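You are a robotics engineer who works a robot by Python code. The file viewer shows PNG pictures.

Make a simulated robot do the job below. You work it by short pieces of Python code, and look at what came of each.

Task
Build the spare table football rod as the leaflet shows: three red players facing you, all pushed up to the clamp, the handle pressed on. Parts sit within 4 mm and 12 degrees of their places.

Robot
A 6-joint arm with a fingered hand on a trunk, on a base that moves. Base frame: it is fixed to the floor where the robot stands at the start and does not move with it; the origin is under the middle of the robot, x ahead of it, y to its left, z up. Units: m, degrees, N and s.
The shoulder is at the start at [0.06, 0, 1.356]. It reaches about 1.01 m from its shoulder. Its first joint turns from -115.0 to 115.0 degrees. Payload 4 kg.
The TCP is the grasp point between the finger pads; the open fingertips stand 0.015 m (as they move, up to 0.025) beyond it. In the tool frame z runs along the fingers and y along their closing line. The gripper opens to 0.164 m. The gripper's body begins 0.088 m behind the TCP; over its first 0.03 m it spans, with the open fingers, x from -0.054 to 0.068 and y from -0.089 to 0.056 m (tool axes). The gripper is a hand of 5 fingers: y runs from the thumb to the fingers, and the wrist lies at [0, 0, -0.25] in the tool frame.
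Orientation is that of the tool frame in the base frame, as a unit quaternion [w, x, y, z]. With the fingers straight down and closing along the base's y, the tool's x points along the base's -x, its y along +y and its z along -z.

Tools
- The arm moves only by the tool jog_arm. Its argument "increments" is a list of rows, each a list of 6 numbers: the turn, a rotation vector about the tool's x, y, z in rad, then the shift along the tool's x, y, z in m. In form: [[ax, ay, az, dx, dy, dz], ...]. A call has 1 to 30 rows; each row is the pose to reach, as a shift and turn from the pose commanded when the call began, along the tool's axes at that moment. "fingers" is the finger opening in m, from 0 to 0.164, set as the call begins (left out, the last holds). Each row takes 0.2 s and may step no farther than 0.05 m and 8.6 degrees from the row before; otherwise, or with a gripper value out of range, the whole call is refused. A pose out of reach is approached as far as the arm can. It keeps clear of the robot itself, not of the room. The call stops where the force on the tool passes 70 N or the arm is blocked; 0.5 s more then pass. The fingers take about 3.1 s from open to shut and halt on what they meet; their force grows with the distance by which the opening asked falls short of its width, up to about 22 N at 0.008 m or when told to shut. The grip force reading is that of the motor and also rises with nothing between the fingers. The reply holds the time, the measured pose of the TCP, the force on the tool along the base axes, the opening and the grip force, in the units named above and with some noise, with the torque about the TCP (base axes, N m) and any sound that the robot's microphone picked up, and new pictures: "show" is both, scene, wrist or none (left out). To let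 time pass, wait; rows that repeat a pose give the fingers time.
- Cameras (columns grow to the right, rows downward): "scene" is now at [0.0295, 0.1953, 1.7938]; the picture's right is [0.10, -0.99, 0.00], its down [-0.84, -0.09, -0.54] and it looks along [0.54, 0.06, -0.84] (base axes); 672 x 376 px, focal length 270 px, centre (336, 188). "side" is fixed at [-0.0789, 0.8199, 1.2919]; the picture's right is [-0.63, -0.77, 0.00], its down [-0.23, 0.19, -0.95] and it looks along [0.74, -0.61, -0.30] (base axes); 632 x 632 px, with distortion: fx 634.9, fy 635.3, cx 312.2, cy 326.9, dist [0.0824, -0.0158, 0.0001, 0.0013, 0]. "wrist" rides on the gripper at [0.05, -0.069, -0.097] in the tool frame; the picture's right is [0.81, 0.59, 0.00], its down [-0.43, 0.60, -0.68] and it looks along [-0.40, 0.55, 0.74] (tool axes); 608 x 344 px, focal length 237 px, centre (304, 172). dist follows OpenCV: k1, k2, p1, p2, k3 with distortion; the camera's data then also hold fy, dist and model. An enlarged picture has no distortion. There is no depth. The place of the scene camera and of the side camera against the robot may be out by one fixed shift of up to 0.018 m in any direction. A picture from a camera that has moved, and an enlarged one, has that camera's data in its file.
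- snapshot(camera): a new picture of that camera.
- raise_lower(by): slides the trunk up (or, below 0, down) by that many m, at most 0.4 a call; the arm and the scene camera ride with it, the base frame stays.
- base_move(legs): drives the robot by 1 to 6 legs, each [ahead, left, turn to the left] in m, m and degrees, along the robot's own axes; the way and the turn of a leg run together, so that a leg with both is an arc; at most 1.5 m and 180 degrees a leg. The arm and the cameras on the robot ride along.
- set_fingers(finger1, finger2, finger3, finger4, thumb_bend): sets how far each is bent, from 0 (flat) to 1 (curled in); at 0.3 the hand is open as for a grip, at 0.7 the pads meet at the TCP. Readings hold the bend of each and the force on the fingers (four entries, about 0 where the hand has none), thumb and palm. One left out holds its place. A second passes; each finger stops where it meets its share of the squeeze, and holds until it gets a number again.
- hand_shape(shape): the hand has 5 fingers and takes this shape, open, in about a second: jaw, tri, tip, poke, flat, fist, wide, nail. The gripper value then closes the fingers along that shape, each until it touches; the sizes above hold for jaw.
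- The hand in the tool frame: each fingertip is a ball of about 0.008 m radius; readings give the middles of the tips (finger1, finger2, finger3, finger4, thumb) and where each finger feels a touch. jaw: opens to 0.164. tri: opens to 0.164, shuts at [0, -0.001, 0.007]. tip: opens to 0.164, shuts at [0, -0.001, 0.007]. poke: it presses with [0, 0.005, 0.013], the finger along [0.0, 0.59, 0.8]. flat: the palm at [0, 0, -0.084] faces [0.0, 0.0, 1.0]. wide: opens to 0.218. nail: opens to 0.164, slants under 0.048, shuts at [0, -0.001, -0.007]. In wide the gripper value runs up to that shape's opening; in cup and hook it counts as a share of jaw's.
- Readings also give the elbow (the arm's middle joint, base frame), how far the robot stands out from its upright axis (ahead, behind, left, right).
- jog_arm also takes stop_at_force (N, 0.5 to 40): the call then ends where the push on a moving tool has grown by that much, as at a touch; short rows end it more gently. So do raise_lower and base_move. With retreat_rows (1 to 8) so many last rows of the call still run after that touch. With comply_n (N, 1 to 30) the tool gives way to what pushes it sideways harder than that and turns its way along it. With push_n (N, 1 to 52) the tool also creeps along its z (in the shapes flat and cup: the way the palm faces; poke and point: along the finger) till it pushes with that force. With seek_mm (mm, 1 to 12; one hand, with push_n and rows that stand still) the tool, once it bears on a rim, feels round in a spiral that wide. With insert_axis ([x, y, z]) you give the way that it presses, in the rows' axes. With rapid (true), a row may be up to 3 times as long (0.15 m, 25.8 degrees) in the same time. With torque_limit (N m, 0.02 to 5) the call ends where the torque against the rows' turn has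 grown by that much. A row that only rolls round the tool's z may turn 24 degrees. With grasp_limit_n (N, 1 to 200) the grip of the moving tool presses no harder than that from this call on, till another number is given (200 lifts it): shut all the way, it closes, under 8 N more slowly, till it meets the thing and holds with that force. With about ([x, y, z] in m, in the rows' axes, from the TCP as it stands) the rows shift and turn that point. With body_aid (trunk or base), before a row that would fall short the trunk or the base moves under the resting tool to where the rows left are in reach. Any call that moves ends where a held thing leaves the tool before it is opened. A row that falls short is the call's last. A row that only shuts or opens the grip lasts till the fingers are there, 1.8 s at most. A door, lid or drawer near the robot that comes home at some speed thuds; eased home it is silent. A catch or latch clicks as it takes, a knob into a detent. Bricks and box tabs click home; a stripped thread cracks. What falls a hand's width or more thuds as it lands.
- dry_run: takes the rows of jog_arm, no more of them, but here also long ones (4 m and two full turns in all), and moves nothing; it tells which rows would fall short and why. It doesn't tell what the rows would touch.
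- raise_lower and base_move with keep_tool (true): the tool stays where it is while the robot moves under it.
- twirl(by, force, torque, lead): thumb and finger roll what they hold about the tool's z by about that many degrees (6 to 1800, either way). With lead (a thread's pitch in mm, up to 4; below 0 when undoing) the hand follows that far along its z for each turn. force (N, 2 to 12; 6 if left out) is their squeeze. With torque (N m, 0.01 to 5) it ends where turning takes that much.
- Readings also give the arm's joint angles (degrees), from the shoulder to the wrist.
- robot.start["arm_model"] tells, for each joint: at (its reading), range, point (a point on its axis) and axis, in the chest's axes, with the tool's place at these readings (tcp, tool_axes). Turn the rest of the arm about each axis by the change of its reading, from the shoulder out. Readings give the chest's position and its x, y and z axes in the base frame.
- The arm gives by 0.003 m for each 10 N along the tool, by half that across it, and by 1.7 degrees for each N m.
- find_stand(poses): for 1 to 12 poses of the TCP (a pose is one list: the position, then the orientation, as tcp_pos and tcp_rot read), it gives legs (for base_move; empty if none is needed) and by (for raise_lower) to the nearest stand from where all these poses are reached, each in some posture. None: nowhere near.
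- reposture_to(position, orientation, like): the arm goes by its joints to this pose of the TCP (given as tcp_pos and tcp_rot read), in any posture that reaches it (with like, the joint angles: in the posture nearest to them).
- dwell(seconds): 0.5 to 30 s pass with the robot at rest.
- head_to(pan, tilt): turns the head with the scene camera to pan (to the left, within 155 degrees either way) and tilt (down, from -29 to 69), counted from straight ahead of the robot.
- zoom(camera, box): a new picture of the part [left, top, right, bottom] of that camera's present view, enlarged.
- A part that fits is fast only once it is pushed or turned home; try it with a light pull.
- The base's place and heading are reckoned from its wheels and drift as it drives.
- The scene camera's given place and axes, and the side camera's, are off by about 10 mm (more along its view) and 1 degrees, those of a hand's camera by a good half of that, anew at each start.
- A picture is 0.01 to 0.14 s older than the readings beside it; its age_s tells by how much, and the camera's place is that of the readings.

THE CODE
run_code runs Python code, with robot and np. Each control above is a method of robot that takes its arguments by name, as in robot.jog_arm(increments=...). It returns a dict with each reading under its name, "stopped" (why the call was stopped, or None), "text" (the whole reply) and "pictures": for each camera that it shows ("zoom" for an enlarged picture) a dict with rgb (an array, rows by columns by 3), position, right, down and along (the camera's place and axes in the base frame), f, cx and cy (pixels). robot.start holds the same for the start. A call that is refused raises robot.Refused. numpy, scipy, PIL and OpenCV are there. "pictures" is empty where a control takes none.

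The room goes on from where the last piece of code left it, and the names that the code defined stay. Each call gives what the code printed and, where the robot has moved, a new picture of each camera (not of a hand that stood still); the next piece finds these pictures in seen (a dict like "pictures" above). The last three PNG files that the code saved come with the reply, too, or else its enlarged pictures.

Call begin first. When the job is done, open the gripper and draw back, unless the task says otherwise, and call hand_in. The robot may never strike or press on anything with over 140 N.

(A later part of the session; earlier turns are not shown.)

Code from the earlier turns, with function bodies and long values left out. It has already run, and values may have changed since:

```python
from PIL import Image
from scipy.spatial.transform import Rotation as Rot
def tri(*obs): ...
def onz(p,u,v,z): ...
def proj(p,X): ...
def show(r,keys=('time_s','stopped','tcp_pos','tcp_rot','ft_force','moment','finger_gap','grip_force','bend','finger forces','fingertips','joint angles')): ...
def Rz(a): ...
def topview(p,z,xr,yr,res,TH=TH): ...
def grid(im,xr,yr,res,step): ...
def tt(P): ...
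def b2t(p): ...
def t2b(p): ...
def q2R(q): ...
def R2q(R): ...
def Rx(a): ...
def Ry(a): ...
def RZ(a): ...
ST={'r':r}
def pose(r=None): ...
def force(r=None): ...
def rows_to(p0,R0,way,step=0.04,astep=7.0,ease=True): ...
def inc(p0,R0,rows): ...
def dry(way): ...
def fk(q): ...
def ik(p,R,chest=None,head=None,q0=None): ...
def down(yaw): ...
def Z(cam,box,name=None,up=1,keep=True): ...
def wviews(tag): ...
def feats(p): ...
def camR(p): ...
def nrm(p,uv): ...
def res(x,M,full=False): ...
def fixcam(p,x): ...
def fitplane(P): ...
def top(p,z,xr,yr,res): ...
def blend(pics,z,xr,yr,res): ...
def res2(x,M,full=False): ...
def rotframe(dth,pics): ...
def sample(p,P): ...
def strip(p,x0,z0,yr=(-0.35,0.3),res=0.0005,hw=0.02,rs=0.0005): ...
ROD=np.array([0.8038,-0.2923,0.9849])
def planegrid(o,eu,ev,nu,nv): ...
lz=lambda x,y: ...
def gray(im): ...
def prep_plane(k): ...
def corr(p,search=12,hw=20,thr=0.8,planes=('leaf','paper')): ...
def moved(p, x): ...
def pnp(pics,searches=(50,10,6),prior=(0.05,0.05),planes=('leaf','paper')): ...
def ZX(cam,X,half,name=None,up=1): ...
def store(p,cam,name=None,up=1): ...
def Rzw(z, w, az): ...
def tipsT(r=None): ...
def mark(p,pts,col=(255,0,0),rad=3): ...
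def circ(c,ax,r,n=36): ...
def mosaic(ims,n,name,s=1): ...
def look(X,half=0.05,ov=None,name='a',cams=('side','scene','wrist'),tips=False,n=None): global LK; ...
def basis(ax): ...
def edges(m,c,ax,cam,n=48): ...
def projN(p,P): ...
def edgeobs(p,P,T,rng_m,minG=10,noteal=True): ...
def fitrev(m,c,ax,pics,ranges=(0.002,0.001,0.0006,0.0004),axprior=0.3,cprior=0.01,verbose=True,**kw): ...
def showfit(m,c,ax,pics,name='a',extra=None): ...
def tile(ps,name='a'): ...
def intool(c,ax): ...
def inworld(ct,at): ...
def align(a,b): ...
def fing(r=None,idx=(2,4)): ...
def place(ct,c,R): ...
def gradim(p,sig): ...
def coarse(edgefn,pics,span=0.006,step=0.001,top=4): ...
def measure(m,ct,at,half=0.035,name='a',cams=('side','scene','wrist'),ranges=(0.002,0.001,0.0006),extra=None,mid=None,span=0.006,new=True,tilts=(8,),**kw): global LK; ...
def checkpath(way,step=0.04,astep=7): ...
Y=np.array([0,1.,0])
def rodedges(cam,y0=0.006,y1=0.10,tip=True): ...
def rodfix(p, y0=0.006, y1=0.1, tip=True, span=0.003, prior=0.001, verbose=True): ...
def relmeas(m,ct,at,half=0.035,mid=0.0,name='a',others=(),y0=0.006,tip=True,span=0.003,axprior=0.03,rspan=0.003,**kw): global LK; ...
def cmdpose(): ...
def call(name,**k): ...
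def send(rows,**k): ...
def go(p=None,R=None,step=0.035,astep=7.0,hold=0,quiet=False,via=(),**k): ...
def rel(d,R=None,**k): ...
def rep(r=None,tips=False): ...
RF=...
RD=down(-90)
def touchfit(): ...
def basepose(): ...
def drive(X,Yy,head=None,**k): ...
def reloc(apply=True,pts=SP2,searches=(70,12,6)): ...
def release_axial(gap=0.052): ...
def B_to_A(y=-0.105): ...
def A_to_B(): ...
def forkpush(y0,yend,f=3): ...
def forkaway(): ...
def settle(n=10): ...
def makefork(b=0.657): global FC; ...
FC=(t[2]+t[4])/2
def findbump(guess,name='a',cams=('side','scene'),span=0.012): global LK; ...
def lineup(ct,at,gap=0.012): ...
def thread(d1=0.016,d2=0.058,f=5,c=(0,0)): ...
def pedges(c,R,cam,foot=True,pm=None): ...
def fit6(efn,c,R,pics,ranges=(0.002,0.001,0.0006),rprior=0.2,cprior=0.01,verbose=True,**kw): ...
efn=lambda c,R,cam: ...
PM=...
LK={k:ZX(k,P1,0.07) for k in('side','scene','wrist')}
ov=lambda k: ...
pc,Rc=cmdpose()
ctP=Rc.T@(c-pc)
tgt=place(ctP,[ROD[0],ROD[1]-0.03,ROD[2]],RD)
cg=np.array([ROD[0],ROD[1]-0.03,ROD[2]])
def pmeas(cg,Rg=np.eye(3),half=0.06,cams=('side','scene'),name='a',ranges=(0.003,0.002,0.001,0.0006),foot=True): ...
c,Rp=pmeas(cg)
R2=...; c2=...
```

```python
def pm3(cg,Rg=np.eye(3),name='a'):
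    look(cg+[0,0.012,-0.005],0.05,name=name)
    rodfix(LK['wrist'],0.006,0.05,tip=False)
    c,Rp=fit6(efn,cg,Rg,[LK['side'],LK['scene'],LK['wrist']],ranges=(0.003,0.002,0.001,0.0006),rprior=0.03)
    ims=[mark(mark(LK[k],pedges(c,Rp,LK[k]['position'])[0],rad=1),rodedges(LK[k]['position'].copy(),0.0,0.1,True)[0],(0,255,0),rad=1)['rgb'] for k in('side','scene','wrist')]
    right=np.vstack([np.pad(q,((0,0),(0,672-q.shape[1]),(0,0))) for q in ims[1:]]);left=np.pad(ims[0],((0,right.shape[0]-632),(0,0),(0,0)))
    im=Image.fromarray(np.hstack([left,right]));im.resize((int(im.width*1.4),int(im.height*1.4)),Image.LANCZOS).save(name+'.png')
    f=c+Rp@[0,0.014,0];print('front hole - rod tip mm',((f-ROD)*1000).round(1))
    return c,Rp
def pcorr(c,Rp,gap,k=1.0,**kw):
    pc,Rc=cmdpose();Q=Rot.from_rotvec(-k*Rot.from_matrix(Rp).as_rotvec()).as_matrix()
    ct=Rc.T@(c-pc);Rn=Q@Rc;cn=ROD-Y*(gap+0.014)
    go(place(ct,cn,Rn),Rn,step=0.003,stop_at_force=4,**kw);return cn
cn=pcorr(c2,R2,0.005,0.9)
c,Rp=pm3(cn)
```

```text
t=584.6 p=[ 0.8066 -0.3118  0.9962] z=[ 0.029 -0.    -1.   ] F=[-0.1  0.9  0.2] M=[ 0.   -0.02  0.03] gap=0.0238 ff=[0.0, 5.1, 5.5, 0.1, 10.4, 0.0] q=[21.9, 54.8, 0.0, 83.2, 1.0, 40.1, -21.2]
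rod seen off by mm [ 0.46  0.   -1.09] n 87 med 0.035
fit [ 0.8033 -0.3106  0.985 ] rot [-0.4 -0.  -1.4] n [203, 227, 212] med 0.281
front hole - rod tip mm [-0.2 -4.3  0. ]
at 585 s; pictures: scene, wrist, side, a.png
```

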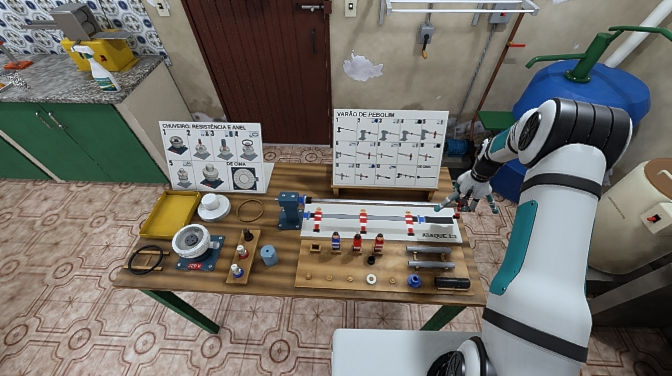

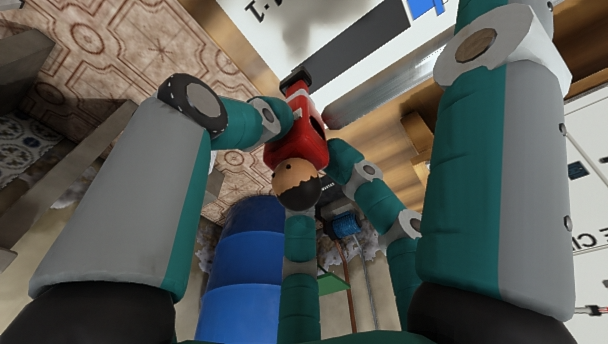

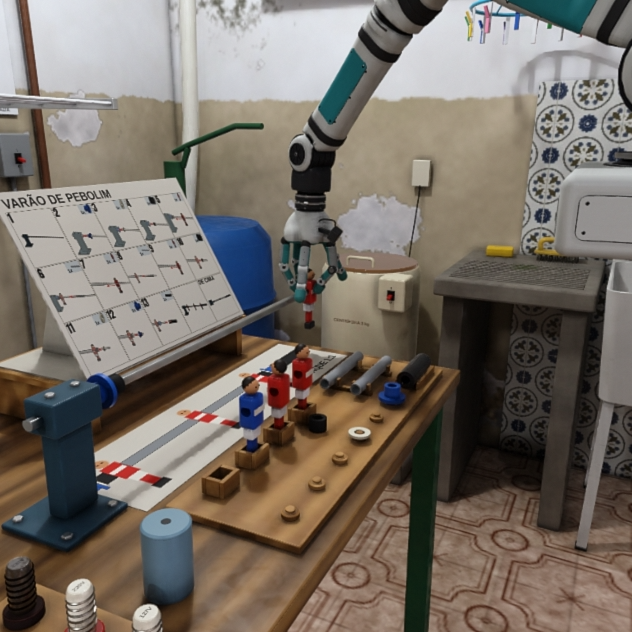

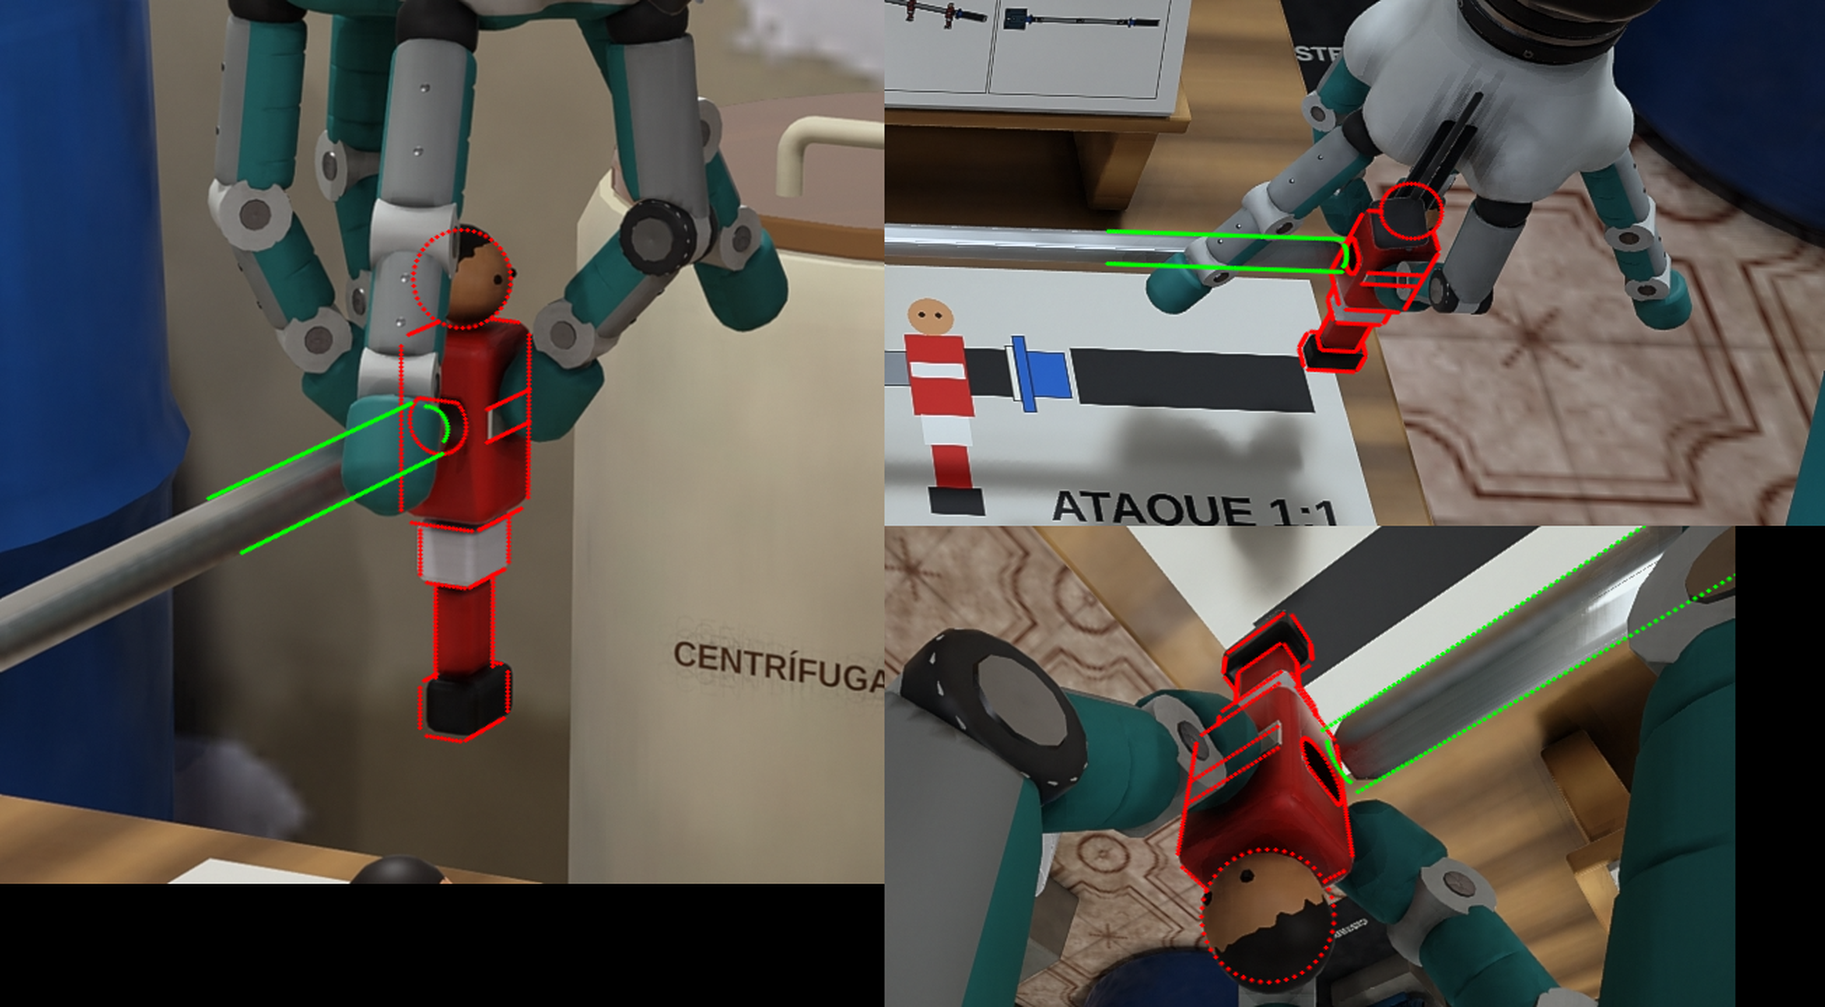

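```python
r=rel([0,0.016,0],step=0.0015,stop_at_force=4)
if not r['stopped']: r=rel([0,0.03,0],step=0.003,stop_at_force=4)
rep(tips=True)
look(pose()[0]+[0,0,-0.015],0.05)
```

```text
t=587.0 p=[ 0.8065 -0.2958  0.9959] z=[ 0.028  0.001 -1.   ] F=[-0.1 -1.6 -0.3] M=[-0.    0.01  0.01] gap=0.0238 ff=[0.1, 5.0, 5.0, 0.1, 10.0, 0.1] q=[20.6, 54.3, 0.0, 84.4, 1.0, 39.4, -19.9]
t=589.5 p=[ 0.8058 -0.2654  0.9944] z=[ 0.029  0.002 -1.   ] F=[-0.5 -0.1  0. ] M=[-0.01  0.02  0.  ] gap=0.0235 ff=[0.0, 5.6, 4.6, 0.0, 9.9, 0.1] q=[17.9, 53.1, 0.0, 86.9, 0.9, 38.1, -17.1]
t=589.5 p=[ 0.8058 -0.2654  0.9944] z=[ 0.029  0.002 -1.   ] F=[-0.5 -0.1  0. ] M=[-0.01  0.02  0.  ] gap=0.0235 ff=[0.0, 5.6, 4.6, 0.0, 9.9, 0.1] q=[17.9, 53.1, 0.0, 86.9, 0.9, 38.1, -17.1]
  bend=[0.18, 0.66, 0.66, 0.17, 0.63] tips=[[0.0975, -0.0318, 0.0012], [0.0103, 0.0136, 0.0058], [-0.0099, 0.0146, 0.0064], [-0.0991, -0.0317, -0.0003], [-0.0002, -0.019, 0.0058]] touch=[None, [0.01, 0.0088, 0.0069], [-0.0099, 0.0093, 0.0056], None, [-0.0003, -0.0146, 0.006]]
at 590 s; pictures: scene, wrist, side, a.png
```

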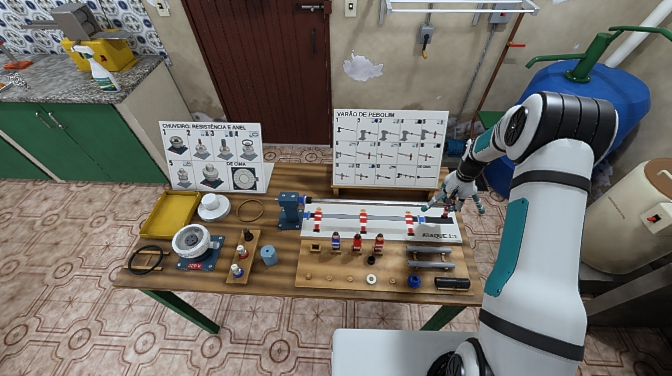

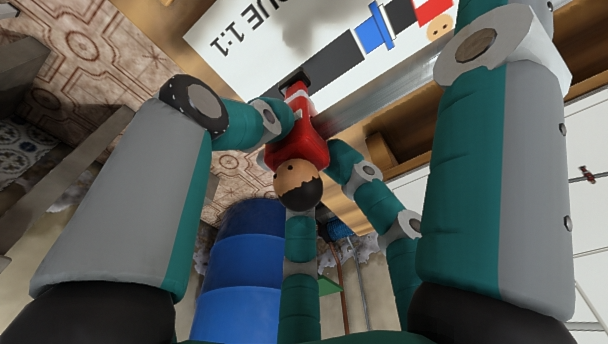

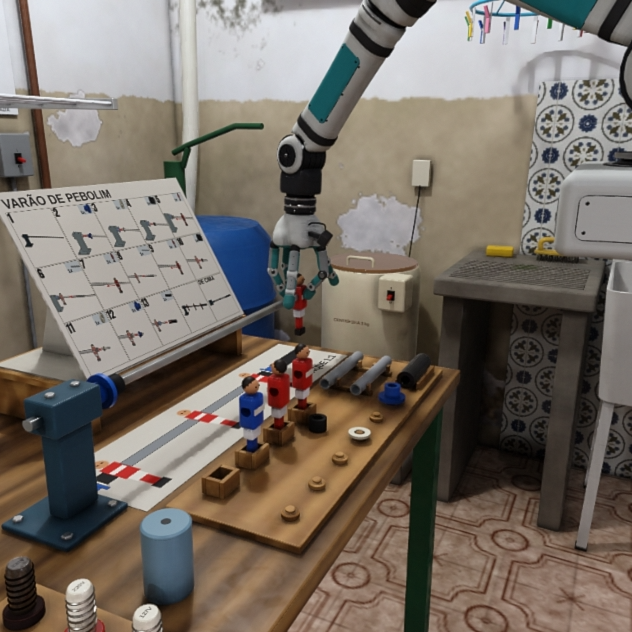

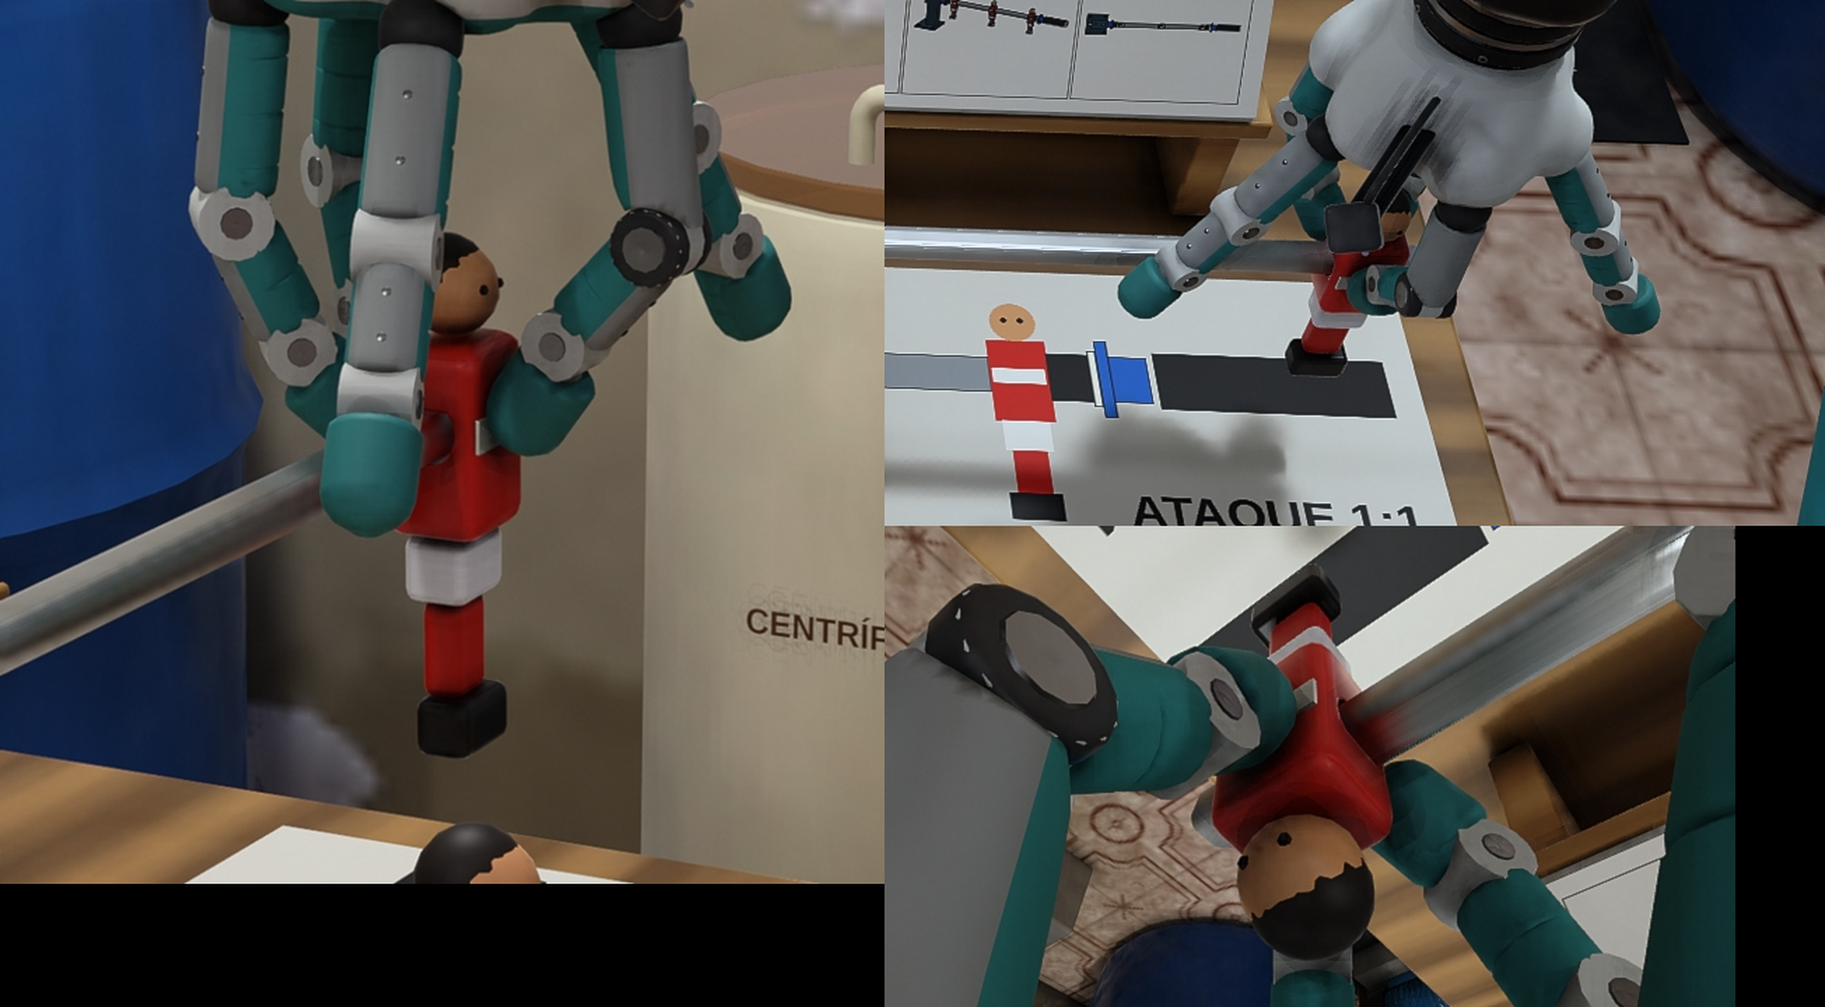

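```python
def slide(ytcp,f=5,step=0.005,chunk=0.1):
    while True:
        p,R=cmdpose()
        if p[1]>=ytcp-1e-4: return None
        r=go([p[0],min(ytcp,p[1]+chunk),p[2]],R,step=step,stop_at_force=f,hold=2)
        if r['stopped']: return r
slide(0.11)
rep(tips=True)
look(pose()[0]+[0,0.05,-0.015],0.1)
```

```text
t=594.5 p=[ 0.8061 -0.1642  0.9956] z=[ 0.028  0.001 -1.   ] F=[-0.3 -0.4 -1.1] M=[ 0.   -0.02  0.01] gap=0.0225 ff=[0.0, 5.7, 4.6, 0.0, 10.1, 0.0] q=[8.2, 50.8, 0.0, 91.5, 0.4, 35.7, -7.1] meanF=[-0.31 -0.13 -0.44]
t=599.0 p=[ 0.8061 -0.0654  0.9946] z=[ 0.028  0.001 -1.   ] F=[-0.3 -0.3  0.3] M=[-0.03 -0.03  0.01] gap=0.0226 ff=[0.0, 6.2, 5.0, 0.0, 10.8, 0.0] q=[-1.7, 50.6, 0.0, 92.1, -0.2, 35.3, 3.3] meanF=[ 0.58 -0.13  0.77]
t=603.6 p=[0.8058 0.0345 0.9962] z=[ 0.028  0.001 -1.   ] F=[ 0.7 -0.8  0.3] M=[ 0.   -0.02 -0.01] gap=0.0227 ff=[0.0, 6.1, 4.8, 0.0, 10.6, 0.0] q=[-11.4, 52.2, 0.0, 88.8, -0.7, 37.1, 13.4] meanF=[-0.21 -0.41  0.62]
t=607.5 p=[0.8056 0.111  0.9955] z=[ 0.028  0.001 -1.   ] F=[ 0.  -0.9  0.5] M=[ 0.02 -0.01  0.  ] gap=0.0221 ff=[0.0, 6.3, 4.2, 0.0, 10.7, 0.0] q=[-18.4, 54.8, 0.0, 83.4, -1.0, 40.0, 20.6] meanF=[-0.04 -0.44  0.09]
t=607.5 p=[0.8056 0.111  0.9955] z=[ 0.028  0.001 -1.   ] F=[ 0.  -0.9  0.5] M=[ 0.02 -0.01  0.  ] gap=0.0221 ff=[0.0, 6.3, 4.2, 0.0, 10.7, 0.0] q=[-18.4, 54.8, 0.0, 83.4, -1.0, 40.0, 20.6]
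  bend=[0.18, 0.66, 0.66, 0.17, 0.64] tips=[[0.0975, -0.0318, 0.0012], [0.0088, 0.0138, 0.0072], [-0.0099, 0.0146, 0.0064], [-0.0991, -0.0317, -0.0003], [0.0002, -0.02, 0.0061]] touch=[None, [0.0092, 0.0094, 0.0056], [-0.01, 0.0085, 0.006], None, [0.0001, -0.0149, 0.0062]] meanF=[-0.04 -0.44  0.09]
at 607 s; pictures: scene, wrist, side, a.png
```

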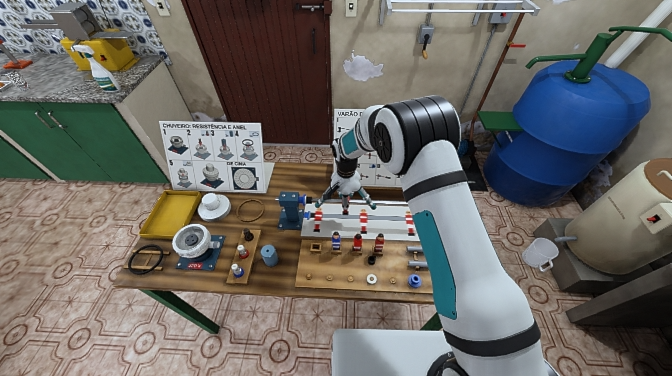

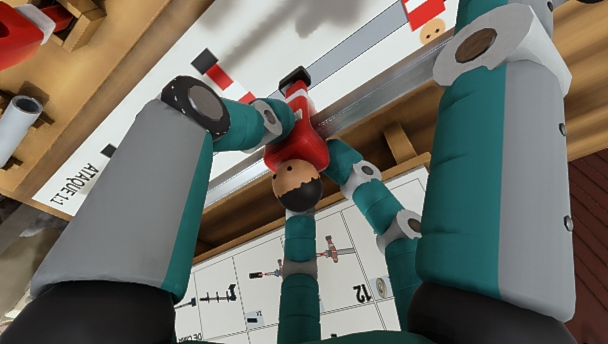

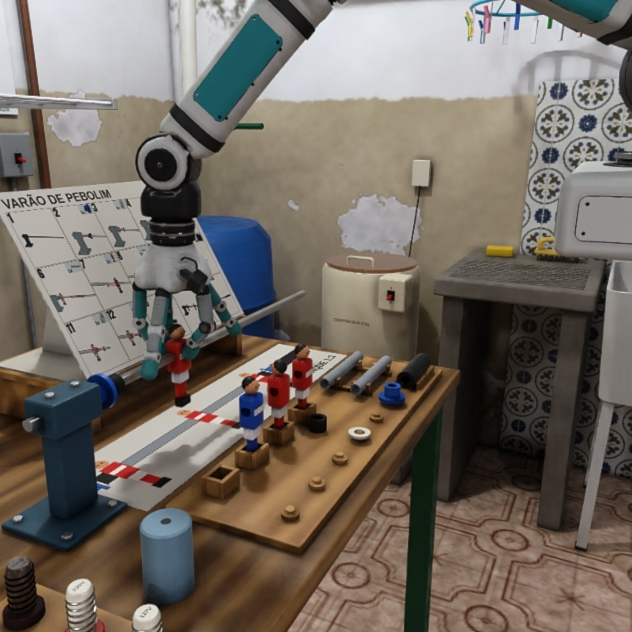

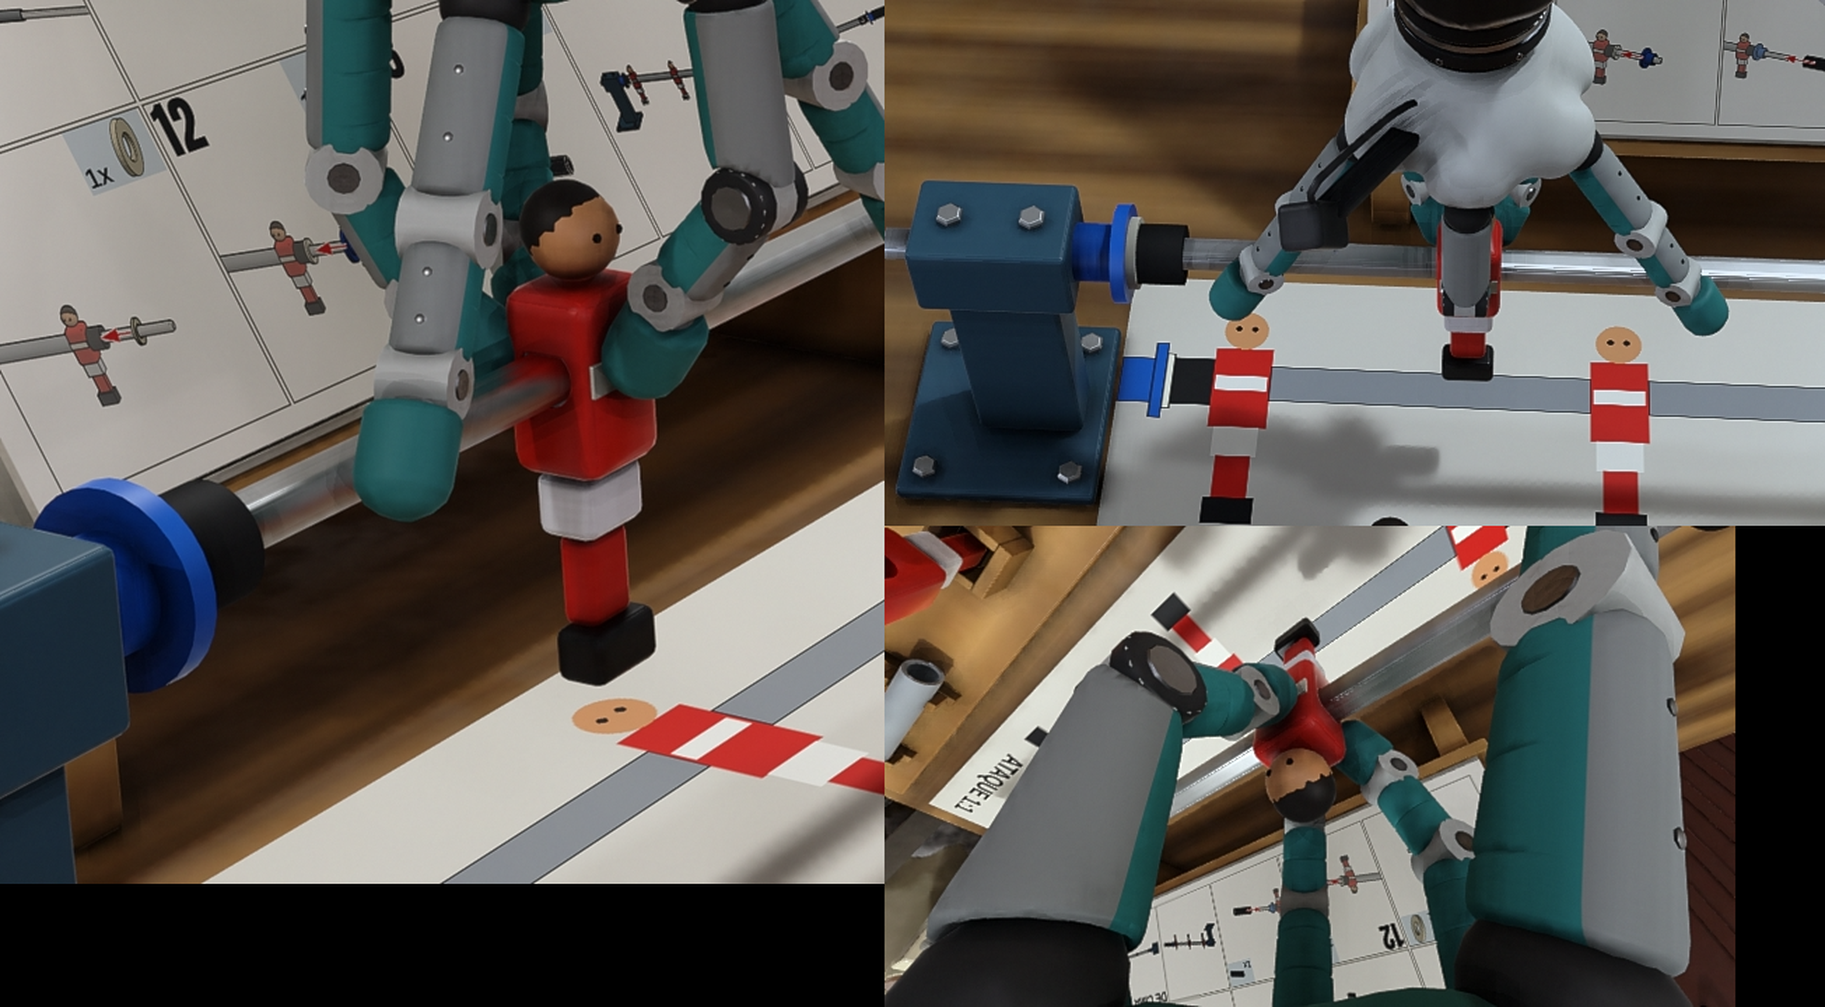

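```python
go(hold=2,fingers=0.052);settle()
r=rel([0,0,0.06],step=0.006,stop_at_force=3)
if not r['stopped']:
    rel([0,-0.03,0.03],step=0.02)
    makefork(0.657)
    print(RF.round(3),FC); print((np.array(ST['r']['fingertips'])-FC)@RF.T)
look([0.8038,0.11,1.0],0.12)
```

```text
t=609.5 p=[0.8056 0.1109 0.9955] z=[ 0.028  0.001 -1.   ] F=[-0.2 -0.1 -0.4] M=[ 0.01 -0.04  0.  ] gap=0.0535 ff=[0.0, 0.0, 0.0, 0.0, 0.0, 0.0] q=[-18.3, 54.8, 0.0, 83.4, -1.0, 39.9, 20.5] meanF=[-0.25 -0.13  0.11]
t=613.5 p=[0.806  0.1093 1.0537] z=[ 0.029 -0.    -1.   ] F=[-0.4  0.3  0.8] M=[ 0.01 -0.02  0.01] gap=0.0535 ff=[0.0, 0.1, 0.0, 0.0, 0.0, 0.0] q=[-18.3, 48.2, 0.0, 85.4, -0.9, 44.6, 20.4]
t=614.6 p=[0.8066 0.0803 1.0855] z=[ 0.029  0.002 -1.   ] F=[ 0.4 -0.2 -0.5] M=[-0.03 -0.05  0.01] gap=0.0535 ff=[0.0, 0.0, 0.0, 0.1, 0.0, 0.1] q=[-15.6, 43.8, 0.0, 88.2, -0.7, 46.0, 17.6]
fork [-0.0059 -0.0017  0.0064] 0.0361 [0.29, 0.36, 0.65, 1.0, 0.65]
[[-0.309  0.951  0.   ]
 [ 0.951  0.309  0.   ]
 [ 0.     0.    -1.   ]] [-0.0059 -0.0017  0.0064]
[[-0.0536  0.0803  0.0006]
 [ 0.0454  0.0689 -0.0005]
 [ 0.018   0.0007  0.0004]
 [ 0.0005  0.0271  0.0523]
 [-0.018  -0.0007 -0.0004]]
at 630 s; pictures: scene, wrist, side, a.png
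```

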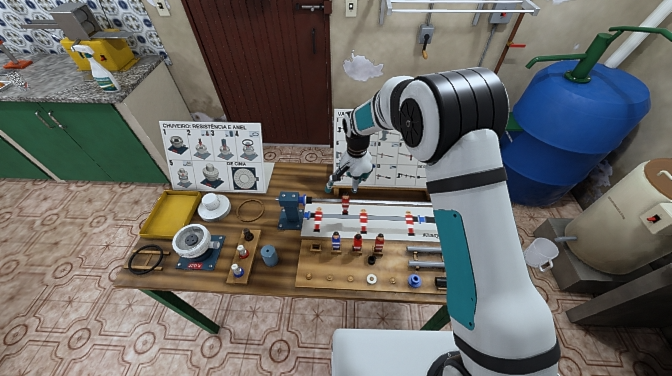

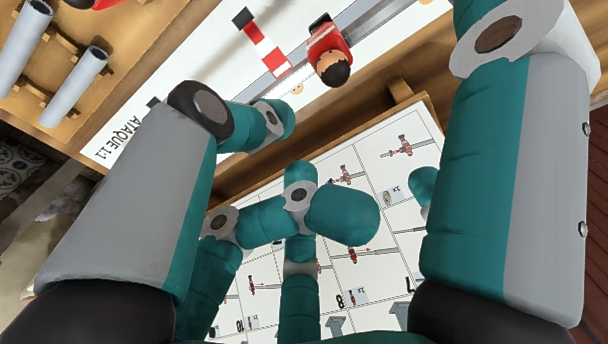

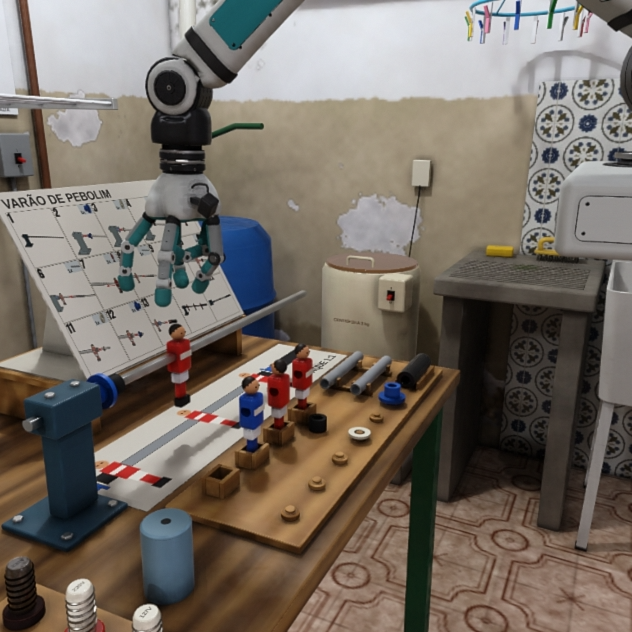

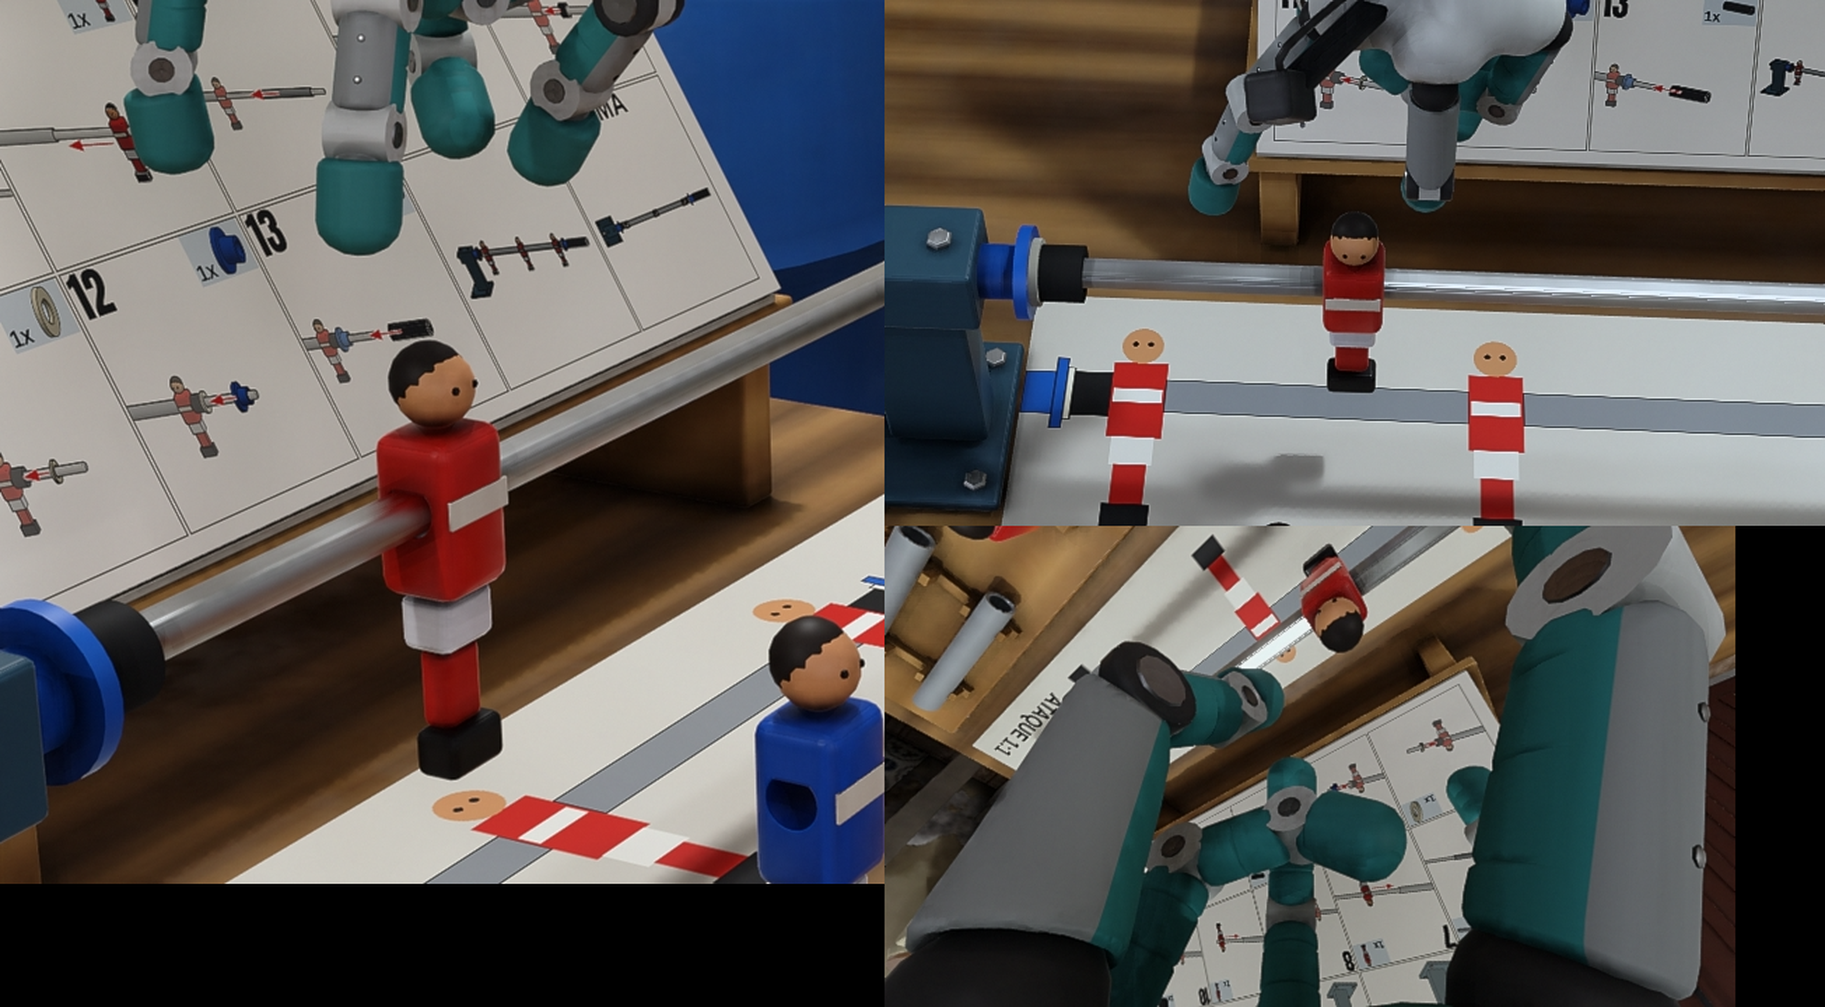

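```python
call('hand_shape',shape='tri');settle()
go(hold=2,fingers=0.052);settle();rep(tips=True)
RT=Rx(30)@RD
cP=np.array([0.8038,0.1105,0.9849]); ct2=np.array([0,-0.003,0.008])
tg=place(ct2,cP,RT);print(tg,RT.round(2))
T=np.array(ST['r']['fingertips']);print((tg+T@RT.T).round(4))
print(checkpath([(tg+[0,0,0.12],RT),(tg,RT),(tg+[0,0.115,0],RT)]))
```

```text
t=635.9 p=[0.8069 0.0803 1.085 ] z=[ 0.028  0.001 -1.   ] F=[ 0.5 -0.2 -0.2] M=[-0.02 -0.01  0.05] gap=0.0528 ff=[0.1, 0.0, 0.1, 0.0, 0.1, 0.0] q=[-15.6, 43.9, 0.0, 88.1, -0.8, 46.1, 17.6] meanF=[-0.03  0.07 -0.1 ]
t=637.1 p=[0.8069 0.0803 1.085 ] z=[ 0.028  0.001 -1.   ] F=[-0.5  0.3  0.7] M=[ 0.02  0.   -0.02] gap=0.0526 ff=[0.1, 0.0, 0.0, 0.1, 0.0, 0.0] q=[-15.6, 43.9, 0.0, 88.1, -0.8, 46.1, 17.6]
  bend=[0.0, 0.58, 0.58, 0.08, 0.57] tips=[[0.1118, -0.0363, -0.0101], [0.0198, 0.0268, 0.0062], [-0.0198, 0.0264, 0.006], [-0.1093, -0.035, -0.007], [0.0, -0.0348, 0.0065]] touch=None meanF=[-0.03  0.13  0.15]
[0.8068 0.1065 0.9918] [[-0.    1.    0.  ]
 [ 0.87  0.    0.5 ]
 [ 0.5   0.   -0.87]]
[[0.7705 0.1983 1.0565]
 [0.8336 0.1267 0.9964]
 [0.8332 0.0924 0.9767]
 [0.7718 0.0083 0.9432]
 [0.772  0.1097 0.9862]]
min [-16.9  42.4   0.   80.3   7.8  39.7 -29.8] max [-6.2 59.8  0.  91.1 48.2 49.1  9.8] maxstep [3.7 4.9 0.  2.9 8.6 2.6 8. ]
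None
at 637 s; pictures: scene, wrist, side
```

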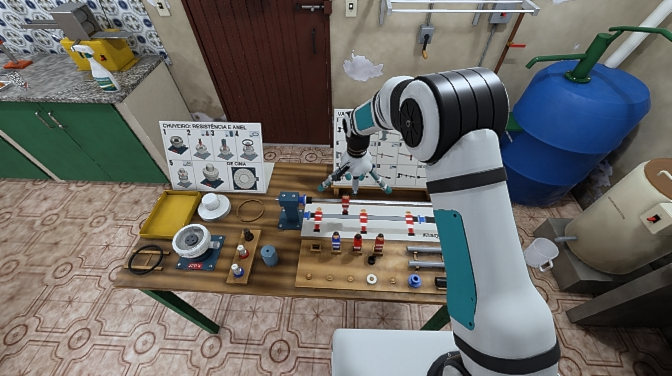

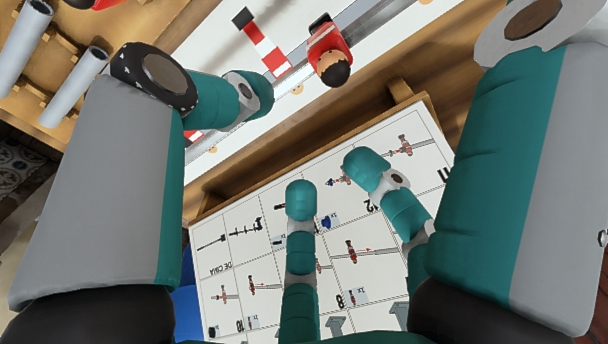

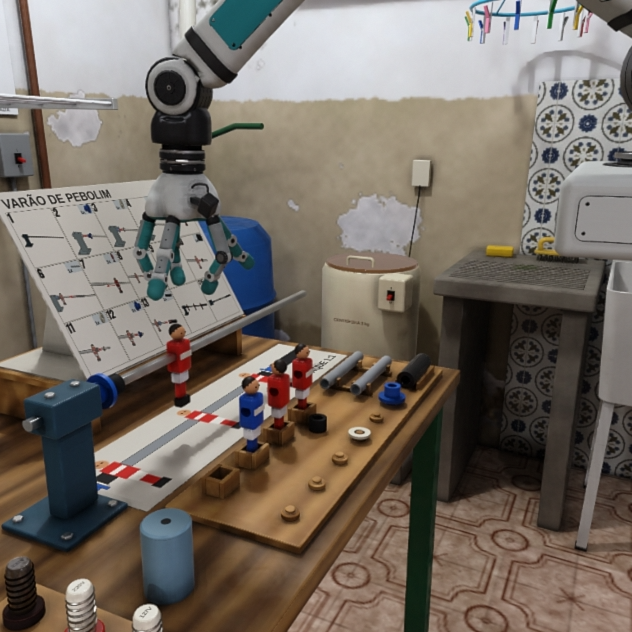

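```python
go(tg+[0,-0.02,0.10],RT)
go(tg+[0,-0.012,0.06],RT,step=0.02)
r=go(tg,RT,step=0.004,stop_at_force=3)
if not r['stopped']:
    go(hold=2,fingers=0.0,grasp_limit_n=8);settle();rep(tips=True)
    slide(tg[1]+0.075)
look([0.8038,0.22,1.0],0.1)
```

```text
t=638.4 p=[0.8081 0.0874 1.0917] z=[ 0.003  0.496 -0.868] F=[-0.1 -0.4  0. ] M=[-0.   -0.03 -0.03] gap=0.0526 ff=[0.0, 0.0, 0.0, 0.0, 0.0, 0.0] q=[-4.4, 44.5, 0.0, 91.6, 41.3, 48.3, -23.1]
t=639.3 p=[0.8076 0.0935 1.0503] z=[ 0.003  0.496 -0.868] F=[-0.5 -0.2  0. ] M=[0.02 0.01 0.01] gap=0.0526 ff=[0.1, 0.0, 0.0, 0.0, 0.1, 0.1] q=[-5.0, 49.1, 0.0, 90.4, 43.6, 45.6, -25.8]
t=642.9 p=[0.8072 0.1087 0.9921] z=[ 0.003  0.501 -0.865] F=[-0.6 -0.1  0.1] M=[-0.    0.02 -0.02] gap=0.0526 ff=[0.0, 0.0, 0.0, 0.0, 0.1, 0.1] q=[-6.2, 56.3, 0.0, 87.6, 48.1, 41.9, -30.4]
t=645.4 p=[0.8075 0.1087 0.9925] z=[ 0.002  0.503 -0.864] F=[1.  0.8 0.5] M=[ 0.01 -0.    0.  ] gap=0.0209 ff=[0.1, 5.4, 3.7, 0.0, 6.5, 0.0] q=[-6.2, 56.3, 0.0, 87.6, 48.2, 41.9, -30.4] meanF=[ 0.17 -0.08  0.14]
t=647.8 p=[0.8076 0.1086 0.9924] z=[ 0.004  0.504 -0.864] F=[2.2 0.3 0.7] M=[ 0.01 -0.   -0.03] gap=0.0217 ff=[0.0, 6.2, 4.5, 0.0, 7.3, 0.0] q=[-6.2, 56.3, 0.0, 87.6, 48.2, 41.9, -30.4]
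  bend=[0.27, 0.67, 0.66, 0.27, 0.63] tips=[[0.0895, -0.0288, 0.0048], [0.0077, 0.0123, 0.0069], [-0.009, 0.0126, 0.006], [-0.0885, -0.0286, 0.0056], [-0.0006, -0.0218, 0.0058]] touch=[None, [0.0077, 0.0065, 0.0073], [-0.009, 0.0083, 0.0062], None, [-0.0012, -0.017, 0.0074]] meanF=[1.69 0.46 0.81]
t=651.3 p=[0.8082 0.1798 0.9931] z=[ 0.005  0.502 -0.865] F=[ 3.5 -1.8  2.8] M=[ 0.04 -0.03 -0.03] gap=0.0212 ff=[0.0, 7.2, 5.5, 0.0, 8.0, 0.1] q=[-13.1, 57.9, 0.0, 84.1, 48.9, 40.0, -24.1] meanF=[ 2.97 -2.09  2.51]
at 651 s; pictures: scene, wrist, side, a.png
```

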